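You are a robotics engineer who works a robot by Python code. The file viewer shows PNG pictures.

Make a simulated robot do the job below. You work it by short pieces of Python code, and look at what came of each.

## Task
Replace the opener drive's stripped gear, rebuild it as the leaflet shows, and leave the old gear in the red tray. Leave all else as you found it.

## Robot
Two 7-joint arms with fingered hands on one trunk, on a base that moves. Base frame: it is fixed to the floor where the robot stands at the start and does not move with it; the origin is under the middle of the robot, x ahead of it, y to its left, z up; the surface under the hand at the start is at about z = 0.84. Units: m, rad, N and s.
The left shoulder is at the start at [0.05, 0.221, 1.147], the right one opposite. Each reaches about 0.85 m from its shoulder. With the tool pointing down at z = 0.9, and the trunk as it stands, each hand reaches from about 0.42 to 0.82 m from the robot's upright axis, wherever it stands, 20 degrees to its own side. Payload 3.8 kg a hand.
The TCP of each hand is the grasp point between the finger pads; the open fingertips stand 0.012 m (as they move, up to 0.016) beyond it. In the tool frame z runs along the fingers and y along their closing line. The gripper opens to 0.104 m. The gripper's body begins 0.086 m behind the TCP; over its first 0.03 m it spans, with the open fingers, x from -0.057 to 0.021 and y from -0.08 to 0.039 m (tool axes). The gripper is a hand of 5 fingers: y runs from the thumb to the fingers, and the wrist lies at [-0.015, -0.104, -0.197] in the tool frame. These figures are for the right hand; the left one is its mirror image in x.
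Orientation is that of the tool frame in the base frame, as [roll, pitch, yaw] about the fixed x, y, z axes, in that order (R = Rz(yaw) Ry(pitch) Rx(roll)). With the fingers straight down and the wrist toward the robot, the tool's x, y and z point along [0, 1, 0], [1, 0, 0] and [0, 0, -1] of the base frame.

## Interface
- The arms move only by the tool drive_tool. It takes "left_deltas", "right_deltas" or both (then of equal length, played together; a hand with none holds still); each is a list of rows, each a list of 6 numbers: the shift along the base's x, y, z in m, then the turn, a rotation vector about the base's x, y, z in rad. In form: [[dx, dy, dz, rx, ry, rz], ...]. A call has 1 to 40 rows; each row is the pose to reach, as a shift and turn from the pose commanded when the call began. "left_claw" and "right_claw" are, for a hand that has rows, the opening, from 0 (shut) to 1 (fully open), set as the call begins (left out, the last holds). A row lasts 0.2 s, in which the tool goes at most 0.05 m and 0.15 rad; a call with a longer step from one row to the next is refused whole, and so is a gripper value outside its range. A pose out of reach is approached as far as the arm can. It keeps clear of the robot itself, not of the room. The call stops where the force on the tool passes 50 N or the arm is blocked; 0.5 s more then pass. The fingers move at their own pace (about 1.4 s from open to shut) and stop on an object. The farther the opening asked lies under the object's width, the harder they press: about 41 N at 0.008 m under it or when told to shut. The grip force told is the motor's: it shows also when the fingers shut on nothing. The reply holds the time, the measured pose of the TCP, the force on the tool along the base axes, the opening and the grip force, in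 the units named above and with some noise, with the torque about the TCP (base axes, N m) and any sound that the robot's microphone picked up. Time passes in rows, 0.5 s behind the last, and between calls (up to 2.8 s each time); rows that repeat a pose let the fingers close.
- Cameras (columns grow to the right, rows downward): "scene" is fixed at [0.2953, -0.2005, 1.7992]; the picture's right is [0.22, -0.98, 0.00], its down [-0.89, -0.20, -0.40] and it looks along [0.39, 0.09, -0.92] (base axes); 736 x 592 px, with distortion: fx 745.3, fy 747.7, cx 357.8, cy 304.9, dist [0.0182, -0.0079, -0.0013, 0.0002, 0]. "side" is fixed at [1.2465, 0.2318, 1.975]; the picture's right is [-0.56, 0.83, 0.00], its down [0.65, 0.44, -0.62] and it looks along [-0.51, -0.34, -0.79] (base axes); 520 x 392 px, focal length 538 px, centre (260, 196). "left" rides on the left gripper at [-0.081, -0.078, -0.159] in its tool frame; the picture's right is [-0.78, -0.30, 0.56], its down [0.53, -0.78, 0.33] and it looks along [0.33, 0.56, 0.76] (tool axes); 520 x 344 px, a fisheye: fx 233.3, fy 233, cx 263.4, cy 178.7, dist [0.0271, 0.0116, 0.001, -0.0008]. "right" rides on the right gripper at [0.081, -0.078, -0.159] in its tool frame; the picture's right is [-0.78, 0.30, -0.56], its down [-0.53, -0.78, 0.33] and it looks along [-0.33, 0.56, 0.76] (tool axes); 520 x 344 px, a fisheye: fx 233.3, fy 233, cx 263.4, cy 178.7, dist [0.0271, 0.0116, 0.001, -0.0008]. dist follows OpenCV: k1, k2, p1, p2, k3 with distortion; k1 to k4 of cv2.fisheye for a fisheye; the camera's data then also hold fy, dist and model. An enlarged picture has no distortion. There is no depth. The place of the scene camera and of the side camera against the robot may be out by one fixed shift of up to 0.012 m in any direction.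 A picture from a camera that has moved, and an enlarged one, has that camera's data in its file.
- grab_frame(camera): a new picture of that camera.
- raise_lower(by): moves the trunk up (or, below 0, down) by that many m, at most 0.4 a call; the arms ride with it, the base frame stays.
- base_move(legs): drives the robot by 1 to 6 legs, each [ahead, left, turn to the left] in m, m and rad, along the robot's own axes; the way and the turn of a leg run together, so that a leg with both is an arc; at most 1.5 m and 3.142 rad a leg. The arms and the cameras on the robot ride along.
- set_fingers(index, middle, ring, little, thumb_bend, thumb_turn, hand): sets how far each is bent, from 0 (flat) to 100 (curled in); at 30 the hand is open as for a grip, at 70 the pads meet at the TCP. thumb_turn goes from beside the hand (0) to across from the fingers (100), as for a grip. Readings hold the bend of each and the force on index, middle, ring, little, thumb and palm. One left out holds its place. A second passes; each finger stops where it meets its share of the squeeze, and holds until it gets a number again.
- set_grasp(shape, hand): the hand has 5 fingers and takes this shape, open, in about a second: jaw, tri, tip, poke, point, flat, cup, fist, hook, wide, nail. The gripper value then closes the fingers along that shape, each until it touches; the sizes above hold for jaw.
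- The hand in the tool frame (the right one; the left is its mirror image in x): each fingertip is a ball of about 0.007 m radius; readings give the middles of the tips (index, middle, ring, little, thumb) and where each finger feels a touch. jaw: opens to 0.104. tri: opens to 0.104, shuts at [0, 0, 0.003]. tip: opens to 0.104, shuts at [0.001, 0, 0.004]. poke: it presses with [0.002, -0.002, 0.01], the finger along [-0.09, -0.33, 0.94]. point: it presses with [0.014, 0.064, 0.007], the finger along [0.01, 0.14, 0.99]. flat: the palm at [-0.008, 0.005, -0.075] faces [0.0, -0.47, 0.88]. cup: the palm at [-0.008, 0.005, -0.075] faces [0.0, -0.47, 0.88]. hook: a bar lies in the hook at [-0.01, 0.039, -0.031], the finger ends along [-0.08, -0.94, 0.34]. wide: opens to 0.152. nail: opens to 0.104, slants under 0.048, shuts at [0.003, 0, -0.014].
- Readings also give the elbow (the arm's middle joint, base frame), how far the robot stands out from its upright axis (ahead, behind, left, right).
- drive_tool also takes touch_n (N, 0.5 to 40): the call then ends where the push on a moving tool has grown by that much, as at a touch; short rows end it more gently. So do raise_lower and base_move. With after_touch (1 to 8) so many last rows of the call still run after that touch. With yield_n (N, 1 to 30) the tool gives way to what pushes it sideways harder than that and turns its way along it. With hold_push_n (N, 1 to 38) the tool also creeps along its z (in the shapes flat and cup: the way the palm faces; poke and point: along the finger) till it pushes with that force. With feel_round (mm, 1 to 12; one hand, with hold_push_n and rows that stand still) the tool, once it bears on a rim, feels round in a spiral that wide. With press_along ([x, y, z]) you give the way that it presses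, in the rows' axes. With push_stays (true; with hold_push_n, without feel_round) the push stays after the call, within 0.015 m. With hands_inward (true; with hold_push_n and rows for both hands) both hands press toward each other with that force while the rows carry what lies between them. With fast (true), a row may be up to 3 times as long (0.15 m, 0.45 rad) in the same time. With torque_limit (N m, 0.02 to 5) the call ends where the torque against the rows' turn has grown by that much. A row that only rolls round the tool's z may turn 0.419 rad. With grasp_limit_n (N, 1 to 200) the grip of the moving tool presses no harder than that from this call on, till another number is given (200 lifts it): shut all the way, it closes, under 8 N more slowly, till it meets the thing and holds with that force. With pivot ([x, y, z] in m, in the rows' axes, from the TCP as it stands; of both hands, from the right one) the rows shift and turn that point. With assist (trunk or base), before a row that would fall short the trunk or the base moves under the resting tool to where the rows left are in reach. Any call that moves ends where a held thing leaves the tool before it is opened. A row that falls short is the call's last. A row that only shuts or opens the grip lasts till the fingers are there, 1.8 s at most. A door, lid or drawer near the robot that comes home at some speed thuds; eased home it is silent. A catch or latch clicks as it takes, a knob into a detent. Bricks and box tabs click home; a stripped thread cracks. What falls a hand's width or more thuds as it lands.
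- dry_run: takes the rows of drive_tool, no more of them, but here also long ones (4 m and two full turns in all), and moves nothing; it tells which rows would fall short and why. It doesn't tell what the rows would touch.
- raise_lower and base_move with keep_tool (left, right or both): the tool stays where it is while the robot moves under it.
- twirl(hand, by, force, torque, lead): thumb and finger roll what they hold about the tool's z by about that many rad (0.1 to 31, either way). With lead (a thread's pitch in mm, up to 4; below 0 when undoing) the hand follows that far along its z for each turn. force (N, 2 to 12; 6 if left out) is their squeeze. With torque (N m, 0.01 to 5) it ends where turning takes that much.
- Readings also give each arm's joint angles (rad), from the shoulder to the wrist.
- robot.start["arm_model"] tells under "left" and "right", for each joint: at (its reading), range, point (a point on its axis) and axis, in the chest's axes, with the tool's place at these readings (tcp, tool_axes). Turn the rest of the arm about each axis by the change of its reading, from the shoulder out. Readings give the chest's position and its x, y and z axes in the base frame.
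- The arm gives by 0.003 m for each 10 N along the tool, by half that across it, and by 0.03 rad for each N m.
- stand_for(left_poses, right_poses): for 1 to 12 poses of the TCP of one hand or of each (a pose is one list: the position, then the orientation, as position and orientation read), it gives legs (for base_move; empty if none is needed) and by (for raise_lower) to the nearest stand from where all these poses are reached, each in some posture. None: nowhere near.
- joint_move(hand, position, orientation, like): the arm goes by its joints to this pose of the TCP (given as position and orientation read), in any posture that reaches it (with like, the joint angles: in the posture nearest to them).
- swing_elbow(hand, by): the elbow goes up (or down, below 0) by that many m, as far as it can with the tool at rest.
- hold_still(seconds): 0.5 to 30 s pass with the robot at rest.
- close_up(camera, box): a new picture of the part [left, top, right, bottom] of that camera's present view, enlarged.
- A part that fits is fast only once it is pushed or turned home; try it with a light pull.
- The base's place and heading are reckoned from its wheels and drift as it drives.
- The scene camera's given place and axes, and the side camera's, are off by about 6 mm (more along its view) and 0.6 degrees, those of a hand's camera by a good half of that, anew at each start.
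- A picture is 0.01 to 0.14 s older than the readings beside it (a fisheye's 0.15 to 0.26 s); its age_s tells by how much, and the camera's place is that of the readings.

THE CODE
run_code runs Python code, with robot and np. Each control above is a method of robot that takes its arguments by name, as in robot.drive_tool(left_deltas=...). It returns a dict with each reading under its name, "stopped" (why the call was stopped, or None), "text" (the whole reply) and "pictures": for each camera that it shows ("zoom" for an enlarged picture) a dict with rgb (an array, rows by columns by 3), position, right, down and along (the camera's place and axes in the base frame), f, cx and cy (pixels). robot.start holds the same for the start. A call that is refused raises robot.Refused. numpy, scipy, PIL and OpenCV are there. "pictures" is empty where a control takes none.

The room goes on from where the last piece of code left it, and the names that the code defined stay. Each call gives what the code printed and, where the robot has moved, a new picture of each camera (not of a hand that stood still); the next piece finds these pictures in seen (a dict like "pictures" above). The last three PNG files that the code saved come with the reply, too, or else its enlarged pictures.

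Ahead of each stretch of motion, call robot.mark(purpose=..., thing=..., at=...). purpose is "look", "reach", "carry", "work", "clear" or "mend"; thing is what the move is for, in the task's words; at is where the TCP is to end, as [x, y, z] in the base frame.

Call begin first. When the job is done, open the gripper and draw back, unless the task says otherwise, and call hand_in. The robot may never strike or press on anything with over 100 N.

Request:
begin()

```text
The code runs in /workdir/runs/start0.
t: 0.0
left_position: [0.4556, 0.1586, 1.0237]
left_orientation: [3.14, 0.001, 1.57]
left_force: [0.6, 1.1, 0.0]
left_ft_torque: [-0.01, 0.0, -0.02]
left_width: 0.1038
left_finger_force: 0.1
left_shape: jaw
left_bend: [30.0, 30.0, 30.0, 30.0, 30.0, 97.0]
left_finger forces: [0.1, 0.0, 0.1, 0.0, 0.1, 0.0]
left_fingertips: [[-0.0056, 0.0584, 0.0031], [0.0114, 0.058, 0.0041], [0.0274, 0.0602, 0.0007], [0.0437, 0.0564, -0.0193], [0.0, -0.059, 0.0021]]
left_joint angles: [1.051, 0.799, -0.611, 2.285, 0.852, -1.878, 0.942]
left_elbow: [0.2358, 0.4207, 1.0342]
right_position: [0.4695, -0.2417, 1.0857]
right_orientation: [-3.141, -0.002, 1.57]
right_force: [-0.2, 0.8, 0.5]
right_ft_torque: [0.04, -0.01, -0.01]
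right_width: 0.1036
right_finger_force: 0.0
right_shape: jaw
right_bend: [30.0, 30.0, 30.0, 30.0, 30.0, 97.0]
right_finger forces: [0.1, 0.0, 0.0, 0.1, 0.1, 0.0]
right_fingertips: [[0.0058, 0.0575, 0.0028], [-0.0115, 0.0587, 0.0046], [-0.0283, 0.0593, -0.0001], [-0.0435, 0.0571, -0.0193], [-0.0003, -0.0594, 0.0018]]
right_joint angles: [-0.023, 2.154, 0.442, 2.171, 1.67, -0.986, 0.923]
right_elbow: [0.1062, -0.4597, 1.3137]
trunk travel left (down, up): [-0.225, 0.231]
robot x, y, heading: [0.0009, 0.0008, 0.003]
stands out: [0.544, 0.316, 0.494, 0.538]
chest position: [0.011, 0.0009, 1.1522]
chest axes: [[0.99, 0.0, -0.141], [0.0, 1.0, 0.0], [0.141, 0.0, 0.99]]
at 0 s; pictures: scene, right, left, side
```

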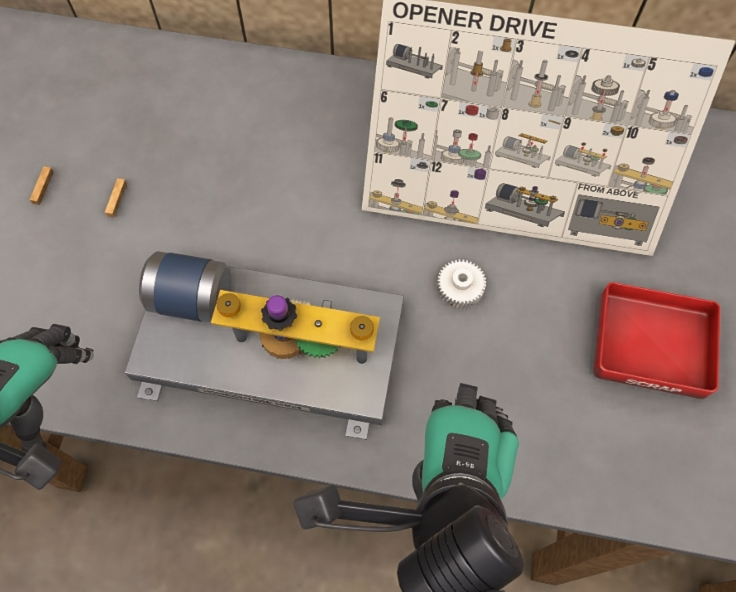

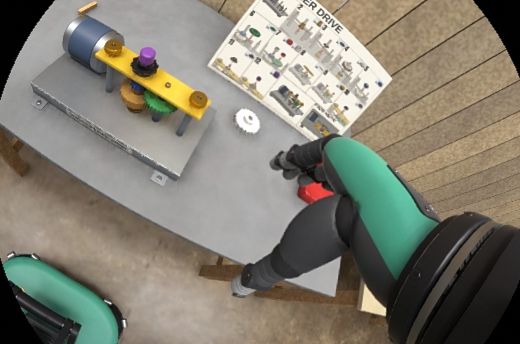

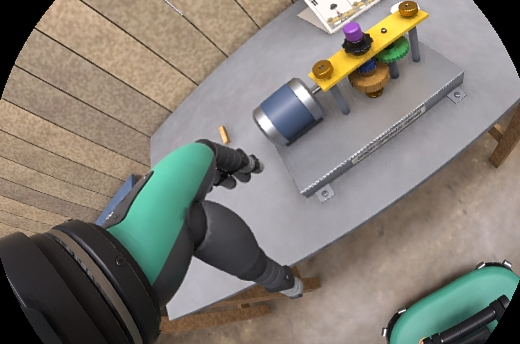

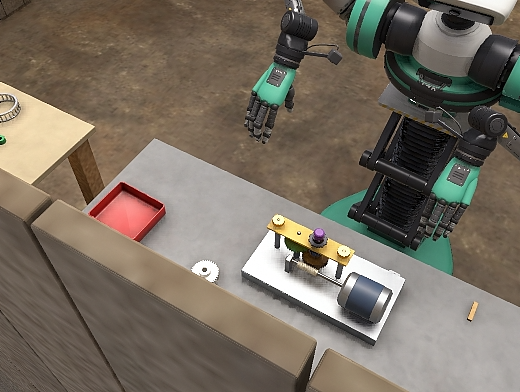

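```python
from PIL import Image
import os
def save(p, name):
    Image.fromarray(np.asarray(p['rgb']).astype(np.uint8)).save(name)
def cu(cam, box, name=None):
    r = robot.close_up(camera=cam, box=box)
    p = r['pictures']['zoom']
    if name: save(p, name)
    return p
p=cu('scene',[360,0,736,260],'a.png')
print({k:(v if k!='rgb' else v.shape) for k,v in p.items()})
p=cu('scene',[120,230,420,450],'b.png')
p=cu('side',[230,200,420,350],'c.png')
print(robot.start.keys())
for c,p in robot.start['pictures'].items():
    print(c,{k:(v if k!='rgb' else v.shape) for k,v in p.items()})
```

```text
{'position': array([ 0.2953, -0.2005,  1.7992]), 'right': array([ 0.2206, -0.9754,  0.    ]), 'down': array([-0.8929, -0.202 , -0.4024]), 'along': array([ 0.3925,  0.0888, -0.9155]), 'f': 1465.5, 'cx': -4.3, 'cy': 597.3, 'age_s': 0.101, 'rgb': (589, 736, 3)}
dict_keys(['stopped', 'text', 't', 'left_position', 'left_orientation', 'left_force', 'left_ft_torque', 'left_width', 'left_finger_force', 'left_shape', 'left_bend', 'left_finger forces', 'left_fingertips', 'left_joint angles', 'left_elbow', 'right_position', 'right_orientation', 'right_force', 'right_ft_torque', 'right_width', 'right_finger_force', 'right_shape', 'right_bend', 'right_finger forces', 'right_fingertips', 'right_joint angles', 'right_elbow', 'trunk travel left (down, up)', 'robot x, y, heading', 'stands out', 'chest position', 'chest axes', 'pictures', 'arm_model'])
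scene {'position': array([ 0.2953, -0.2005,  1.7992]), 'right': array([ 0.2206, -0.9754,  0.    ]), 'down': array([-0.8929, -0.202 , -0.4024]), 'along': array([ 0.3925,  0.0888, -0.9155]), 'f': 745.3, 'cx': 357.8, 'cy': 304.9, 'fy': 747.7, 'dist': array([ 0.0182, -0.0079, -0.0013,  0.0002,  0.    ]), 'model': 'radial', 'age_s': 0.101, 'rgb': (592, 736, 3)}
right {'position': array([ 0.3902, -0.1606,  1.2442]), 'right': array([ 0.297 , -0.7767,  0.5554]), 'down': array([-0.7769, -0.5347, -0.3323]), 'along': array([ 0.5551, -0.3328, -0.7622]), 'f': 233.3, 'cx': 263.4, 'cy': 178.7, 'fy': 233.0, 'dist': array([ 0.0271,  0.0116,  0.001 , -0.0008]), 'model': 'fisheye', 'age_s': 0.159, 'rgb': (344, 520, 3)}
left {'position': array([0.3781, 0.0799, 1.1825]), 'right': array([-0.2972, -0.7754, -0.5571]), 'down': array([-0.7759,  0.5362, -0.3323]), 'along': array([ 0.5564,  0.3335, -0.761 ]), 'f': 233.3, 'cx': 263.4, 'cy': 178.7, 'fy': 233.0, 'dist': array([ 0.0271,  0.0116,  0.001 , -0.0008]), 'model': 'fisheye', 'age_s': 0.175, 'rgb': (344, 520, 3)}
side {'position': array([1.2465, 0.2318, 1.975 ]), 'right': array([-0.5591,  0.8291,  0.    ]), 'down': array([ 0.6527,  0.4401, -0.6167]), 'along': array([-0.5113, -0.3448, -0.7872]), 'f': 538.5, 'cx': 260.0, 'cy': 196.0, 'age_s': 0.104, 'rgb': (392, 520, 3)}
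at 0 s; pictures: a.png, b.png, c.png
```

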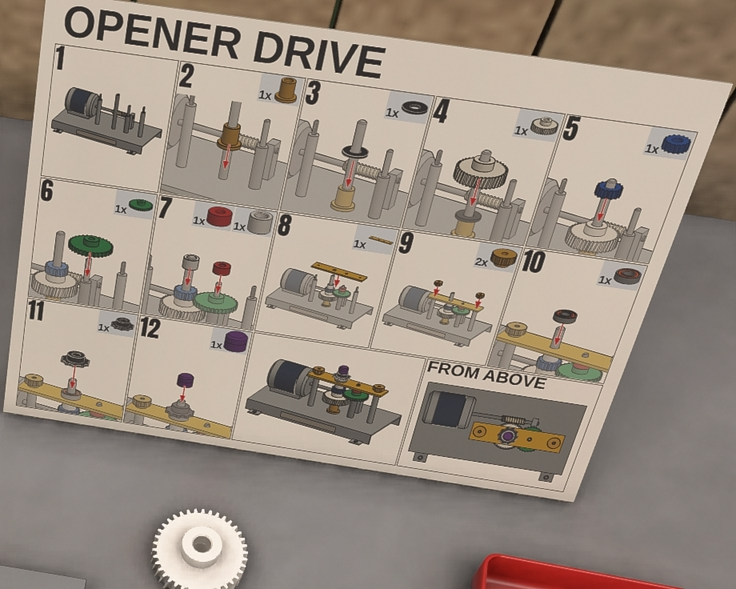

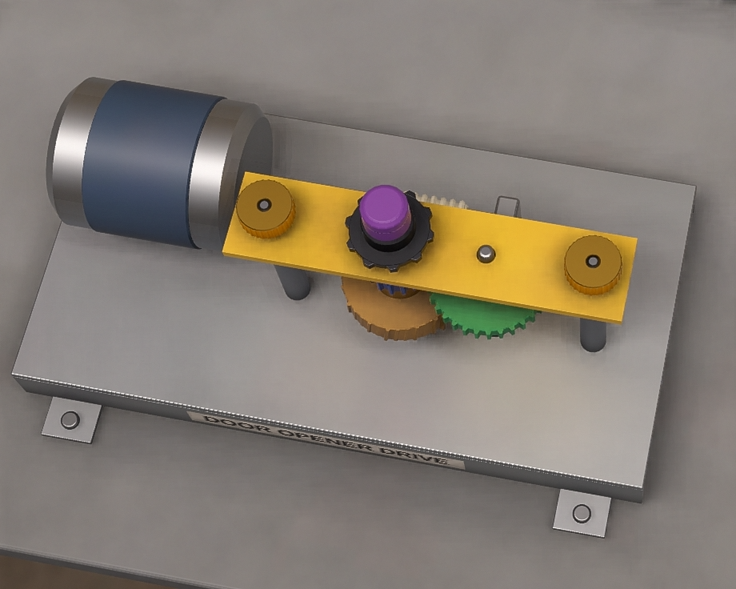

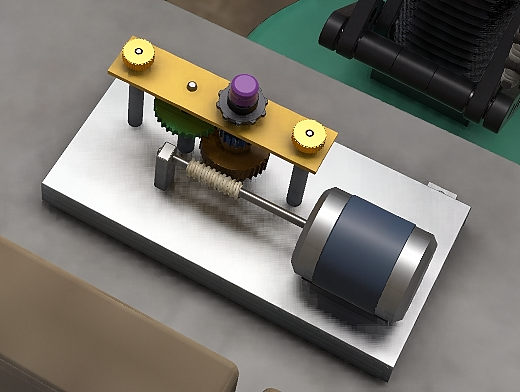

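```python
p=cu('scene',[380,15,520,127],'a.png')
p=cu('scene',[505,30,645,142],'b.png')
p=cu('scene',[590,45,730,157],'c.png')
```

```text
at 0 s; pictures: a.png, b.png, c.png
```

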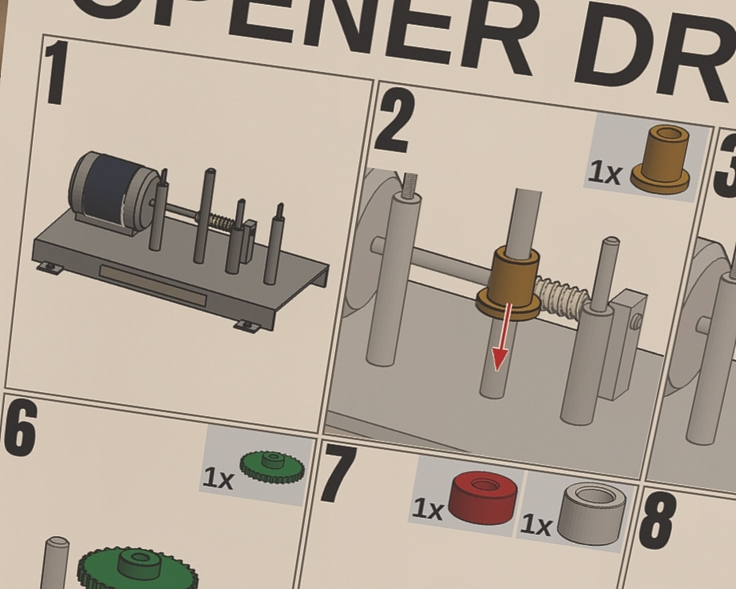

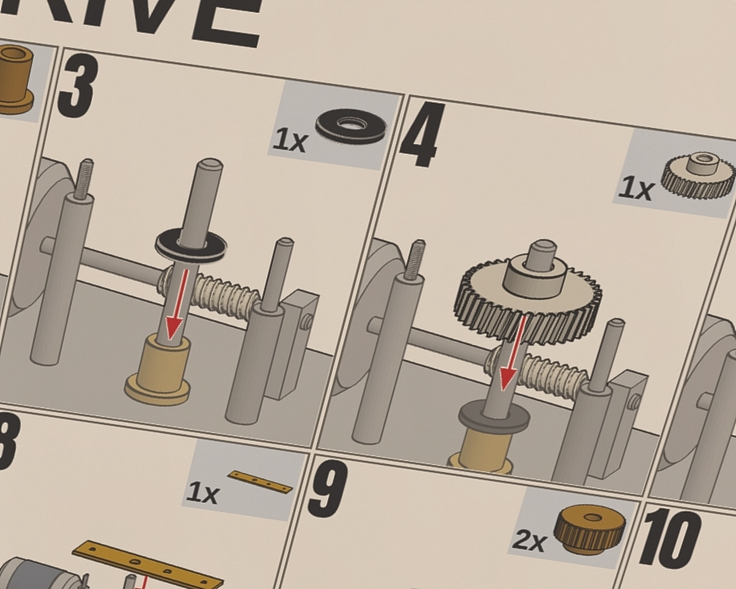

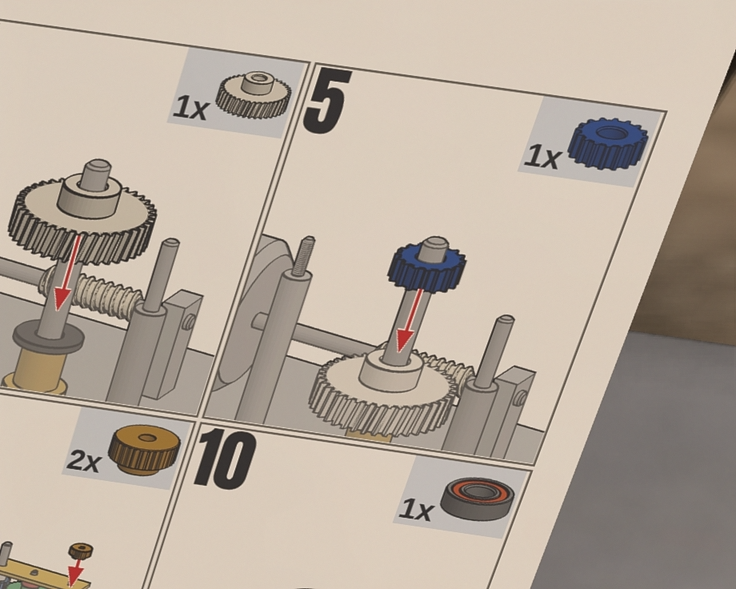

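```python
p=cu('scene',[370,80,500,184],'a.png')
p=cu('scene',[490,95,620,199],'b.png')
p=cu('scene',[590,115,700,203],'c.png')
```

```text
at 0 s; pictures: a.png, b.png, c.png
```

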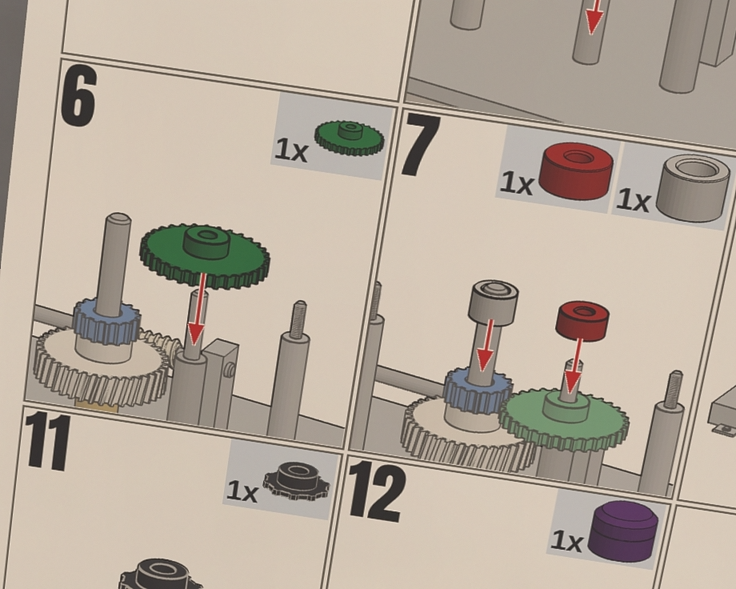

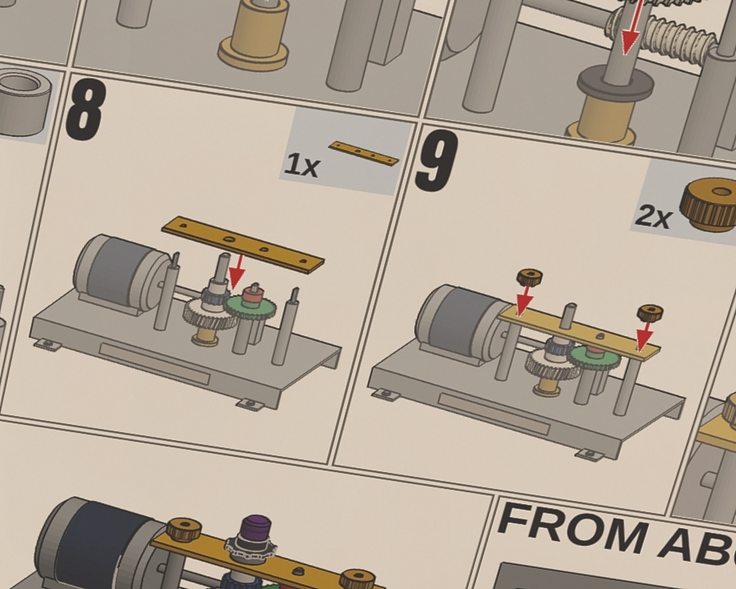

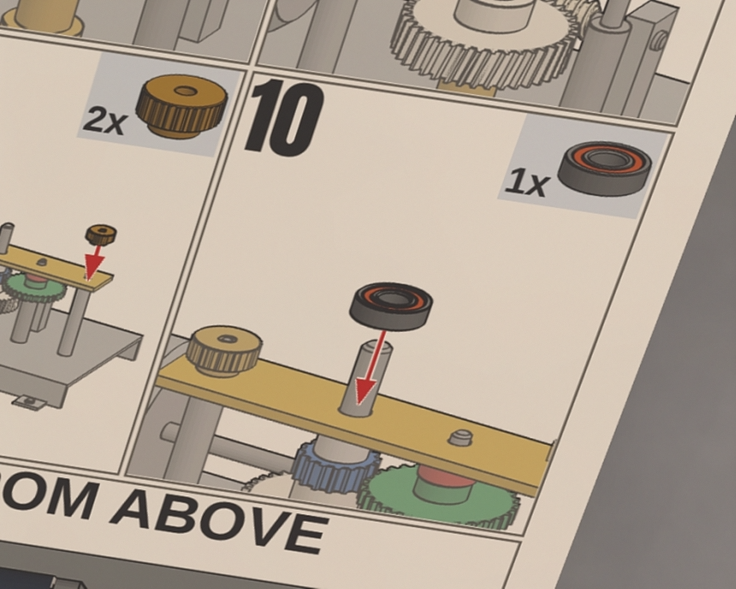

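```python
p=cu('scene',[360,140,490,244],'a.png')
p=cu('scene',[475,155,585,243],'b.png')
p=cu('scene',[560,170,670,258],'c.png')
```

```text
at 0 s; pictures: a.png, b.png, c.png
```

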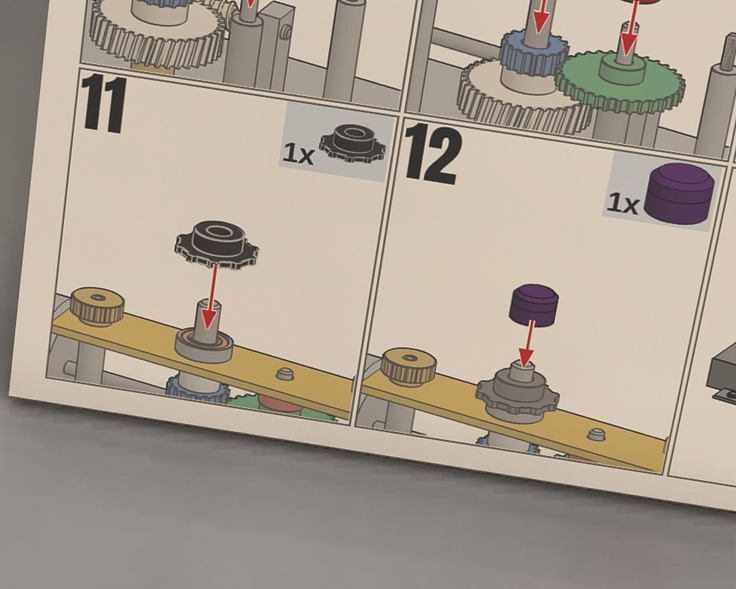

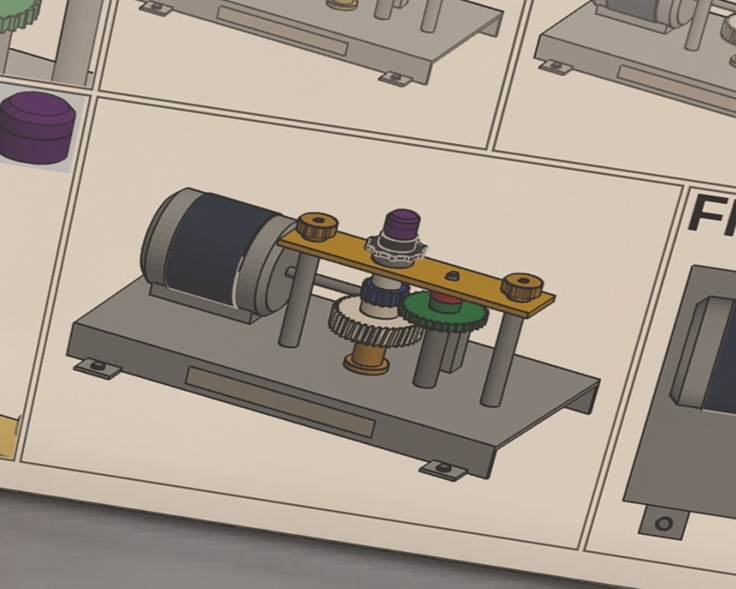

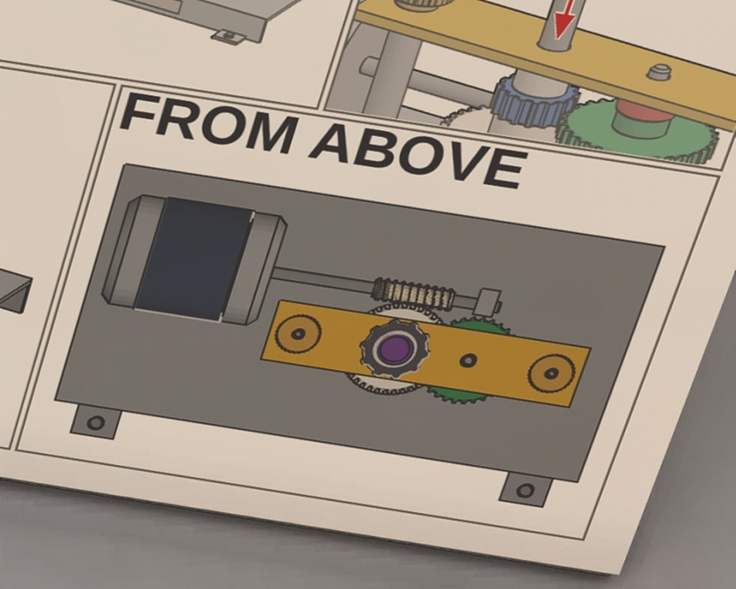

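```python
p=cu('scene',[205,275,325,371],'a.png')
p=cu('side',[260,205,360,280],'b.png')
p=cu('right',[95,30,220,140],'c.png')
```

```text
at 0 s; pictures: a.png, b.png, c.png
```

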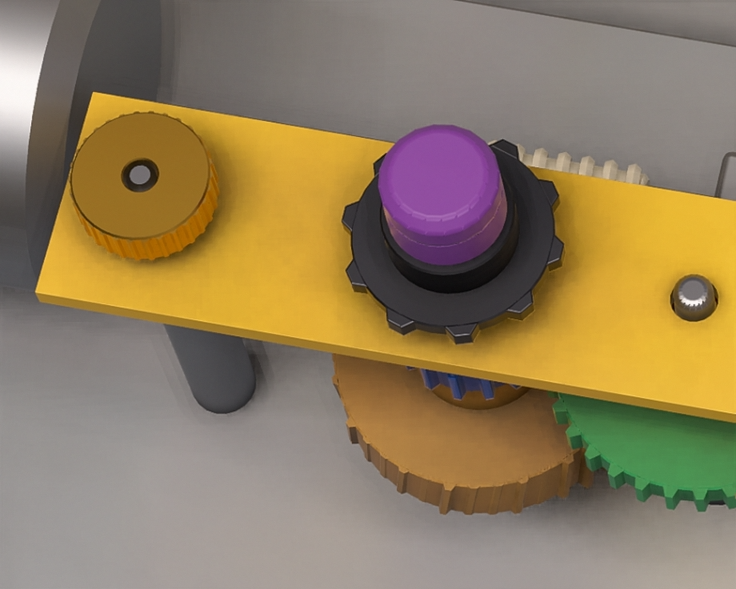

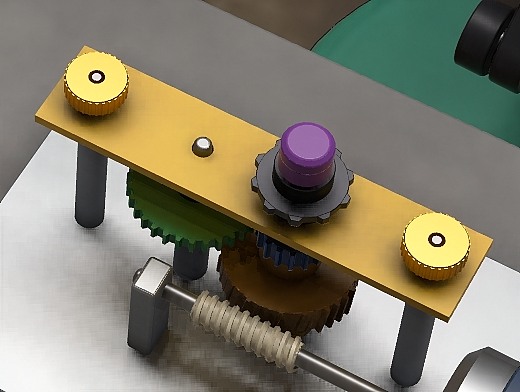

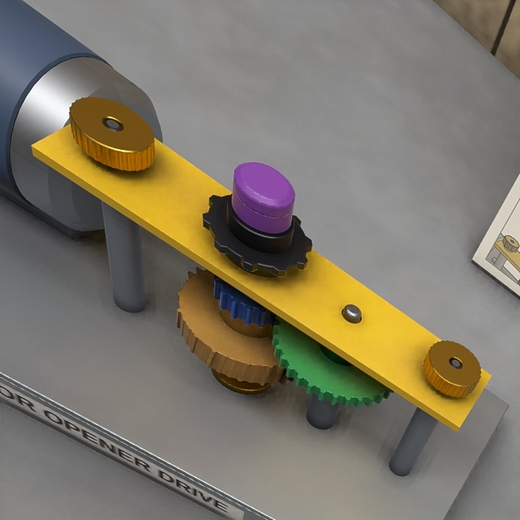

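```python
p=cu('left',[300,0,440,120],'a.png')
p=cu('scene',[410,240,520,328],'b.png')
p=cu('scene',[10,140,150,252],'c.png')
```

```text
at 0 s; pictures: a.png, b.png, c.png
```

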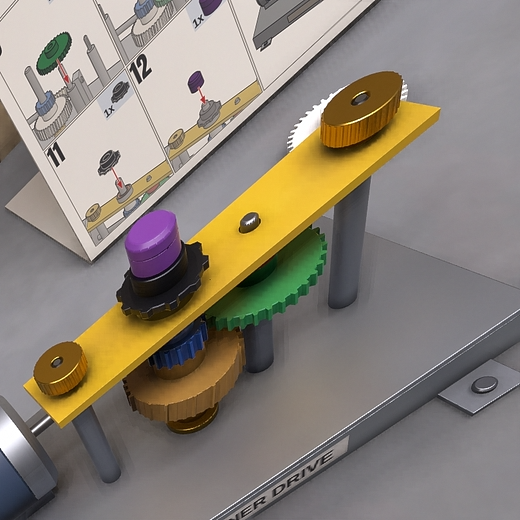

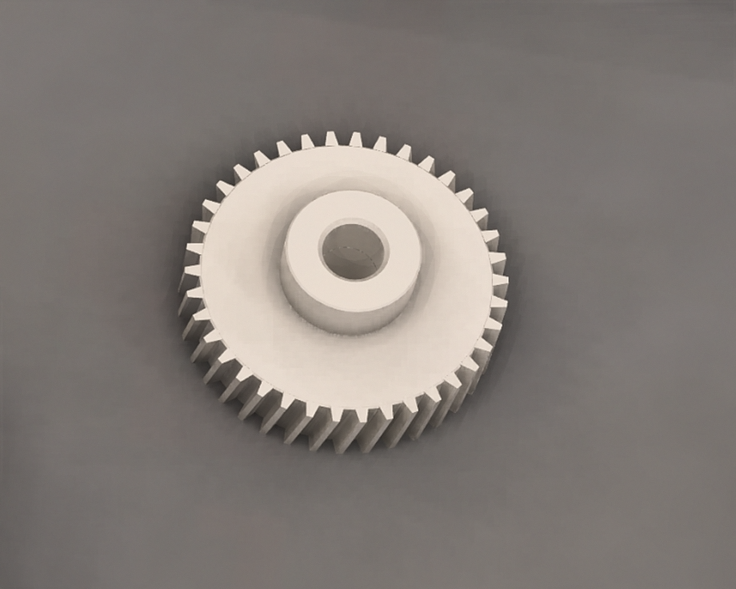

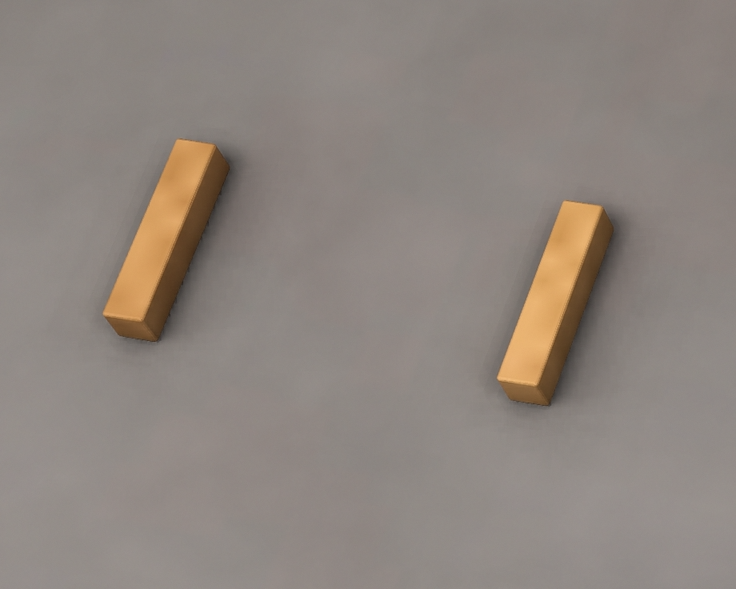

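```python
import cv2, pickle
from scipy.optimize import least_squares
from scipy.spatial.transform import Rotation as Rot
np.set_printoptions(precision=4, suppress=True, linewidth=160)
def Rcam(p): return np.array([p['right'],p['down'],p['along']],float)
def proj(p, X):
    X=np.atleast_2d(np.asarray(X,float))
    c=(X-np.asarray(p['position']))@Rcam(p).T
    m=p.get('model')
    fy=p.get('fy',p['f'])
    if m=='fisheye':
        r=np.hypot(c[:,0],c[:,1]); th=np.arctan2(r,c[:,2]); k=p['dist']
        td=th*(1+k[0]*th**2+k[1]*th**4+k[2]*th**6+k[3]*th**8)
        s=td/np.maximum(r,1e-12)
        x=c[:,0]*s;y=c[:,1]*s
    else:
        x=c[:,0]/c[:,2];y=c[:,1]/c[:,2]
        if m=='radial':
            k1,k2,p1,p2,k3=p['dist'];r2=x*x+y*y
            f=1+k1*r2+k2*r2**2+k3*r2**3
            x,y=x*f+2*p1*x*y+p2*(r2+2*x*x), y*f+p1*(r2+2*y*y)+2*p2*x*y
    return np.c_[p['f']*x+p['cx'],fy*y+p['cy']]
def ray(p,uv):
    m=p.get('model'); fy=p.get('fy',p['f'])
    K=np.array([[p['f'],0,p['cx']],[0,fy,p['cy']],[0,0,1]],float)
    u=np.array(uv,float).reshape(1,1,2)
    if m=='fisheye':
        x=(uv[0]-p['cx'])/p['f'];y=(uv[1]-p['cy'])/fy;td=np.hypot(x,y);th=td;k=p['dist']
        for _ in range(20): th=td/(1+k[0]*th**2+k[1]*th**4+k[2]*th**6+k[3]*th**8)
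        d=np.array([np.sin(th)*x/max(td,1e-12),np.sin(th)*y/max(td,1e-12),np.cos(th)])
    elif m=='radial':
        n=cv2.undistortPoints(u,K,np.array(p['dist'],float)).ravel(); d=np.array([n[0],n[1],1])
    else: d=np.array([(uv[0]-p['cx'])/p['f'],(uv[1]-p['cy'])/fy,1])
    d=Rcam(p).T@d
    return np.asarray(p['position'],float), d/np.linalg.norm(d)
def onz(p,uv,z):
    o,d=ray(p,uv); return o+d*(z-o[2])/d[2]
def tri(obs):
    A=np.zeros((3,3));b=np.zeros(3);rs=[]
    for p,uv in obs:
        o,d=ray(p,uv);M=np.eye(3)-np.outer(d,d);A+=M;b+=M@o;rs.append((o,M))
    X=np.linalg.solve(A,b)
    return X,[round(float(np.linalg.norm(M@(X-o)))*1000,1) for o,M in rs]
Z={}
Z['sc1']=cu('scene',[200,265,322,363],'a.png')
Z['sc2']=cu('scene',[285,280,407,378],'b.png')
Z['sd1']=cu('side',[262,208,358,280],'c.png')
for k in Z: print(k,{a:(v if a!='rgb' else v.shape) for a,v in Z[k].items()})
```

```text
sc1 {'position': array([ 0.2953, -0.2005,  1.7992]), 'right': array([ 0.2206, -0.9754,  0.    ]), 'down': array([-0.8929, -0.202 , -0.4024]), 'along': array([ 0.3925,  0.0888, -0.9155]), 'f': 4489.6, 'cx': 950.7, 'cy': 239.6, 'age_s': 0.101, 'rgb': (589, 736, 3)}
sc2 {'position': array([ 0.2953, -0.2005,  1.7992]), 'right': array([ 0.2206, -0.9754,  0.    ]), 'down': array([-0.8929, -0.202 , -0.4024]), 'along': array([ 0.3925,  0.0888, -0.9155]), 'f': 4489.6, 'cx': 439.0, 'cy': 149.6, 'age_s': 0.101, 'rgb': (589, 736, 3)}
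sd1 {'position': array([1.2465, 0.2318, 1.975 ]), 'right': array([-0.5591,  0.8291,  0.    ]), 'down': array([ 0.6527,  0.4401, -0.6167]), 'along': array([-0.5113, -0.3448, -0.7872]), 'f': 2916.9, 'cx': -10.8, 'cy': -64.0, 'age_s': 0.104, 'rgb': (392, 520, 3)}
at 0 s; pictures: a.png, b.png, c.png
```

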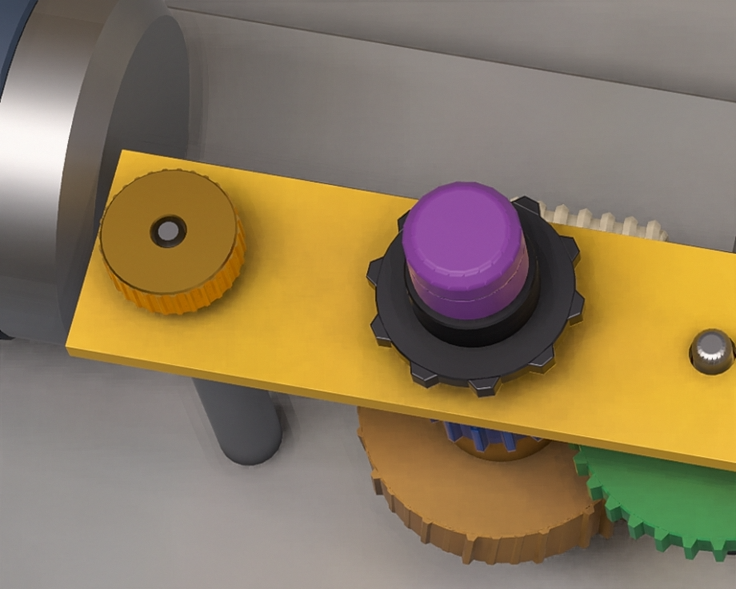

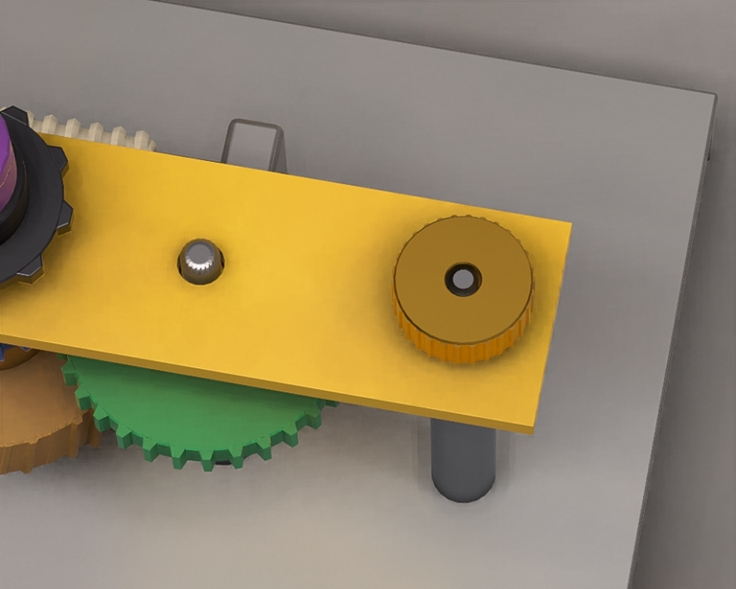

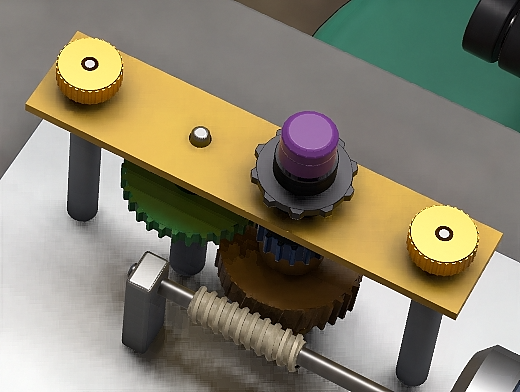

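```python
Z['r1']=cu('right',[90,30,220,140],'a.png')
Z['l1']=cu('left',[300,0,440,120],'b.png')
Z['r2']=cu('right',[205,80,290,160],'c.png')
for k in ['r1','l1','r2']: print(k,{a:(v if a!='rgb' else v.shape) for a,v in Z[k].items()})
print(robot.start['arm_model'])
```

```text
r1 {'position': array([ 0.3902, -0.1606,  1.2442]), 'right': array([ 0.297 , -0.7767,  0.5554]), 'down': array([-0.7769, -0.5347, -0.3323]), 'along': array([ 0.5551, -0.3328, -0.7622]), 'f': 600.6, 'cx': 633.7, 'cy': 582.8, 'age_s': 0.159, 'rgb': (520, 520, 3)}
l1 {'position': array([0.3781, 0.0799, 1.1825]), 'right': array([-0.2972, -0.7754, -0.5571]), 'down': array([-0.7759,  0.5362, -0.3323]), 'along': array([ 0.5564,  0.3335, -0.761 ]), 'f': 510.5, 'cx': -82.6, 'cy': 631.0, 'age_s': 0.175, 'rgb': (520, 520, 3)}
r2 {'position': array([ 0.3902, -0.1606,  1.2442]), 'right': array([ 0.297 , -0.7767,  0.5554]), 'down': array([-0.7769, -0.5347, -0.3323]), 'along': array([ 0.5551, -0.3328, -0.7622]), 'f': 1329.2, 'cx': 358.9, 'cy': 617.5, 'age_s': 0.159, 'rgb': (520, 520, 3)}
{'left': {'at': [1.05139, 0.79971, -0.61069, 2.28411, 0.85102, -1.87728, 0.94283], 'range': [[-1.15192, 2.96706], [-0.40143, 2.56563], [-2.56563, 2.56563], [0.03491, 2.51327], [-2.86234, 2.86234], [-2.00713, 2.00713], [-3.00197, 3.00197]], 'point': [[0.0397, 0.1521, 0.0002], [0.0397, 0.2211, 0.0002], [0.0927, 0.284, -0.0301], [0.239, 0.4187, -0.0857], [0.2864, 0.3461, -0.0197], [0.3269, 0.174, 0.1163], [0.3658, 0.174, 0.0775]], 'axis': [[0.0, -1.0, 0.0], [0.4962, 0.0, 0.8682], [-0.605, -0.7172, 0.3458], [0.2255, -0.5709, -0.7894], [-0.1816, 0.7715, -0.6098], [-0.5711, -0.5875, -0.5733], [-0.7085, 0.0001, 0.7057]], 'slides': [False, False, False, False, False, False, False], 'tcp': [0.4581, 0.159, -0.0642], 'tool_axes': [[0.0001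, 1.0, 0.0], [0.99, -0.0001, 0.1411], [0.1411, 0.0, -0.99]]}, 'right': {'at': [-0.02304, 2.15356, 0.44157, 2.17032, 1.6708, -0.98611, 0.92363], 'range': [[-1.15192, 2.96706], [-0.40143, 2.56563], [-2.56563, 2.56563], [0.03491, 2.51327], [-2.86234, 2.86234], [-2.00713, 2.00713], [-3.00197, 3.00197]], 'point': [[0.0397, -0.1521, 0.0002], [0.0397, -0.2211, 0.0002], [0.0408, -0.2942, 0.0484], [0.0704, -0.4579, 0.1709], [0.1642, -0.4046, 0.1864], [0.3305, -0.2562, 0.1791], [0.3695, -0.2561, 0.1402]], 'axis': [[0.0, -1.0, 0.0], [-0.9997, 0.0, 0.0229], [0.0126, -0.8349, 0.5503], [-0.41, 0.4976, 0.7644], [0.7458, 0.6653, -0.033], [0.5633, -0.6034, 0.5644], [0.7081, 0.0007, -0.7061]], 'slides': [False, False, False, False, False, False, False], 'tcp': [0.4616, -0.241, -0.0015], 'tool_axes': [[0.0, 1.0, 0.001], [0.9901, -0.0002, 0.1406], [0.1406, 0.001, -0.9901]]}}
at 0 s; pictures: a.png, b.png, c.png
```

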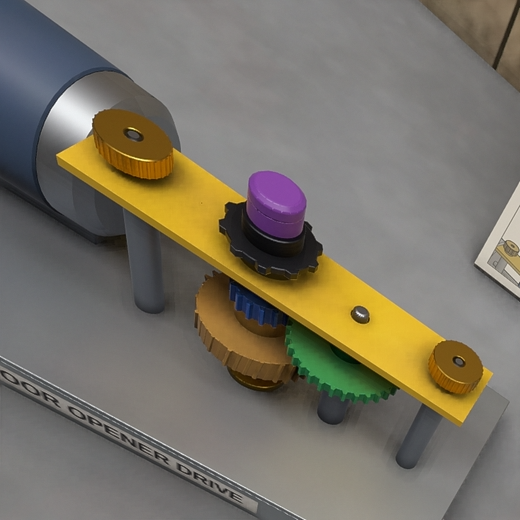

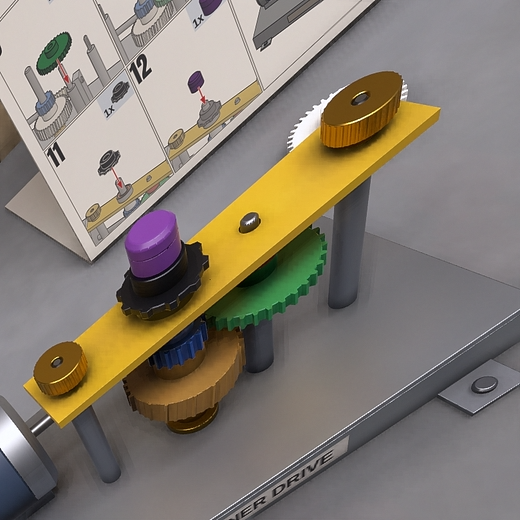

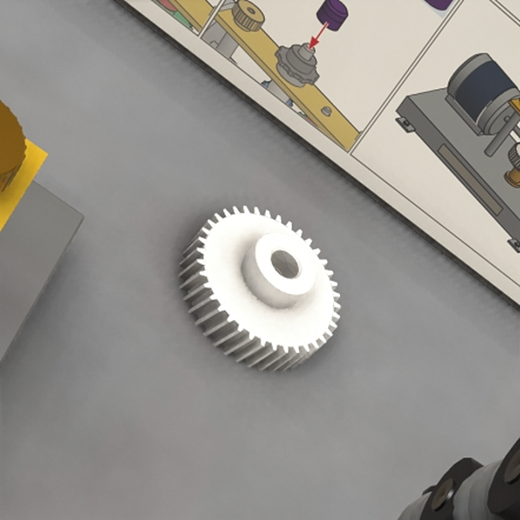

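```python
Z['sc3']=cu('scene',[110,340,232,438],'a.png')
Z['sc4']=cu('scene',[300,360,422,458],'b.png')
Z['sc5']=cu('scene',[402,235,524,333],'c.png')
obs={
'NL':[('sc1',(168,231)),('sd1',(444,233)),('r1',(134,134)),('l1',(57,362))],
'NR':[('sc2',(463,279)),('sd1',(89,64)),('r1',(458,361)),('l1',(361,98))],
'ID':[('sc1',(712,343)),('sc2',(200,254)),('sd1',(200,133)),('r1',(361,312)),('l1',(251,219))],
'CAP':[('sc1',(463,228)),('sd1',(310,131)),('r1',(276,190)),('l1',(151,230))],
'PFL':[('sc1',(122,150)),('sd1',(456,314)),('l1',(24,385))],
'PNL':[('sc1',(67,347)),('sd1',(502,232)),('r1',(57,154)),('l1',(61,422))],
'PFR':[('sc2',(571,224)),('sd1',(26,105)),('r1',(492,375)),('r2',(47,154))],
'PNR':[('sc2',(535,427)),('sd1',(78,31)),('r1',(461,419)),('l1',(440,108))],
'BFR':[('sc2',(716,94)),('r1',(507,406)),('r2',(84,216))],
}
for k,o in obs.items():
    print(k,*tri([(Z[a],uv) for a,uv in o]))
```

```text
NL [0.6221 0.0325 0.9793] [7.4, 1.3, 7.3, 3.0]
NR [ 0.6308 -0.1302  0.978 ] [9.0, 2.2, 7.4, 4.2]
ID [ 0.626  -0.0772  0.9663] [5.9, 6.1, 3.0, 9.0, 4.4]
CAP [ 0.625  -0.0296  1.0032] [6.4, 1.8, 6.6, 3.8]
PFL [0.6409 0.0519 0.9614] [4.1, 2.4, 3.4]
PNL [0.599  0.0487 0.9646] [7.6, 1.3, 7.5, 2.1]
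PFR [ 0.6533 -0.1481  0.9669] [10.5, 3.9, 3.9, 5.0]
PNR [ 0.6099 -0.1489  0.9632] [10.1, 2.1, 8.3, 4.4]
BFR [ 0.7052 -0.1669  0.9053] [3.0, 2.1, 2.7]
at 0 s; pictures: a.png, b.png, c.png
```

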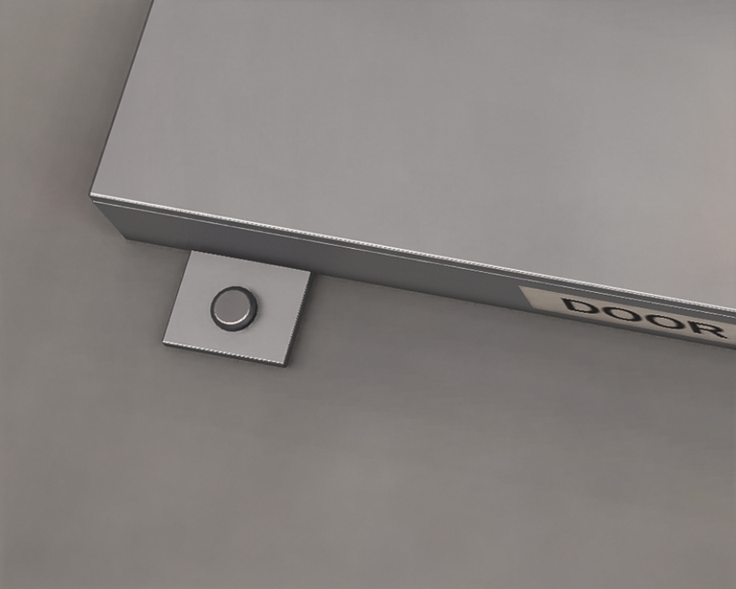

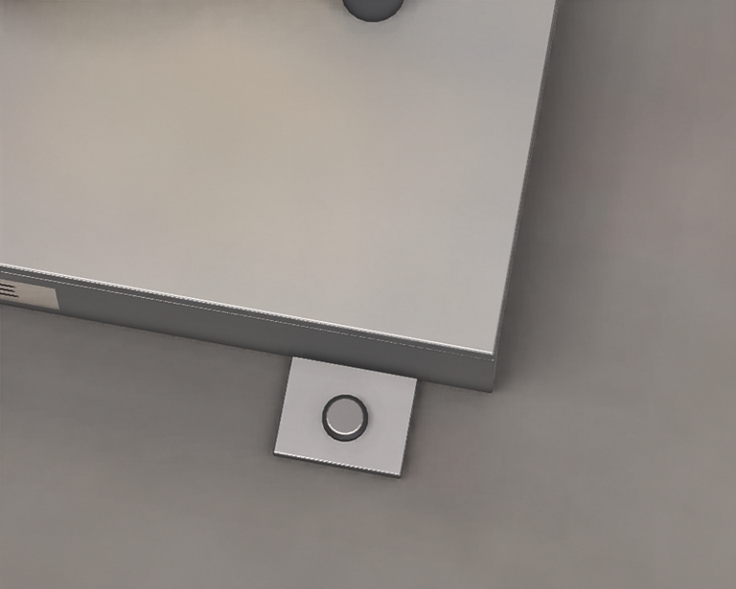

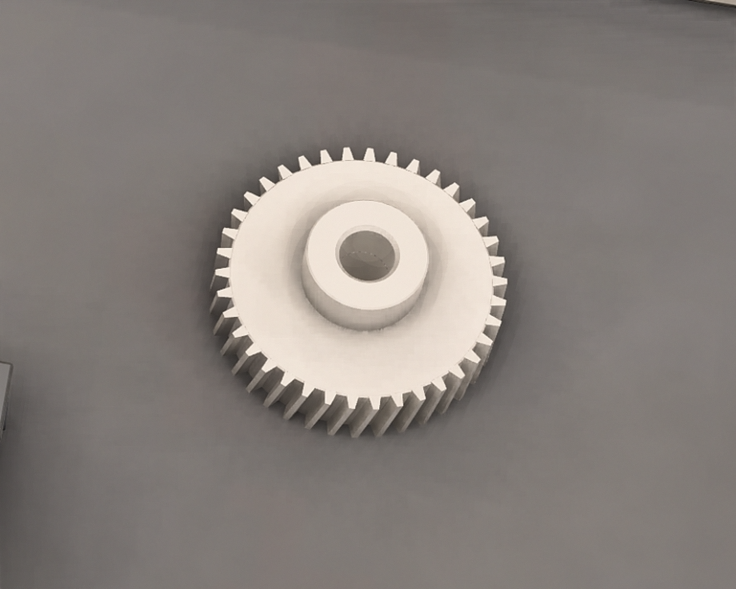

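```python
Z['r3']=cu('right',[130,145,200,200],'a.png')
Z['r4']=cu('right',[15,65,85,125],'b.png')
Z['l2']=cu('left',[290,160,360,215],'c.png')
```

```text
at 0 s; pictures: a.png, b.png, c.png
```

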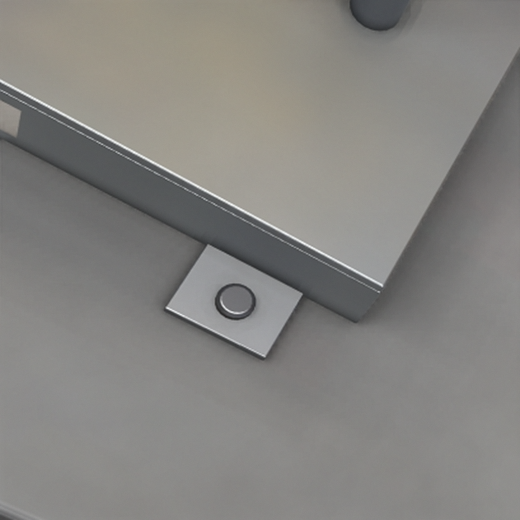

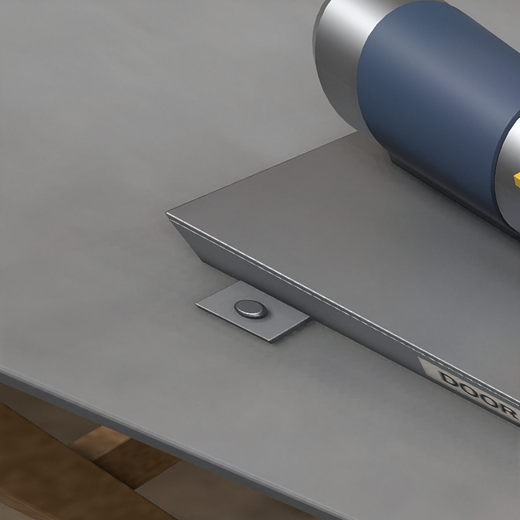

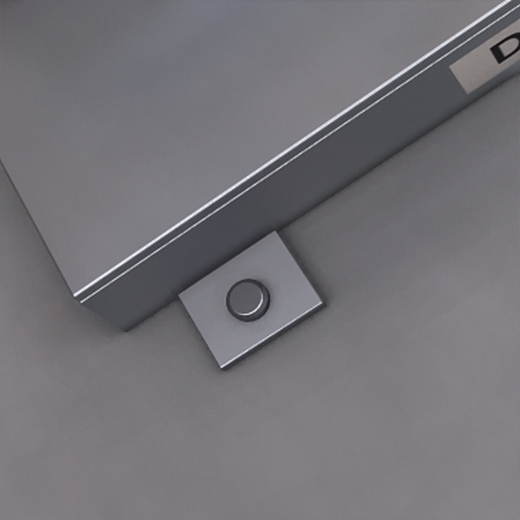

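```python
Z['l3']=cu('left',[425,55,490,115],'a.png')
Z['sd2']=cu('side',[180,235,276,307],'b.png')
Z['sd3']=cu('side',[350,255,490,360],'c.png')
```

```text
at 0 s; pictures: a.png, b.png, c.png
```

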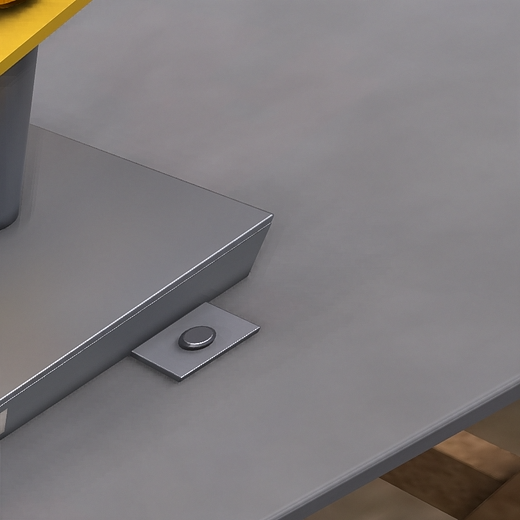

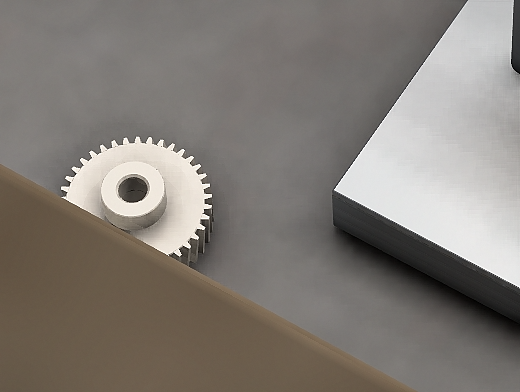

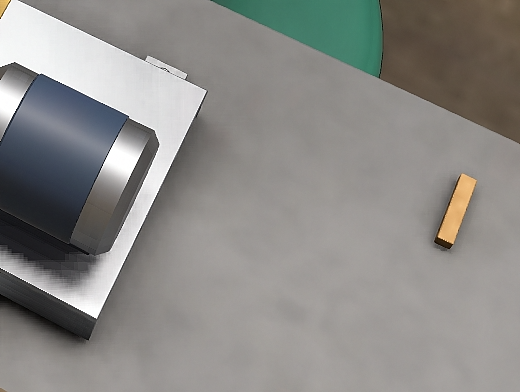

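```python
Z['sc6']=cu('scene',[15,140,137,238],'a.png')
Z['l4']=cu('left',[195,105,255,160],'b.png')
Z['sc7']=cu('scene',[580,275,736,400],'c.png')
```

```text
at 0 s; pictures: a.png, b.png, c.png
```

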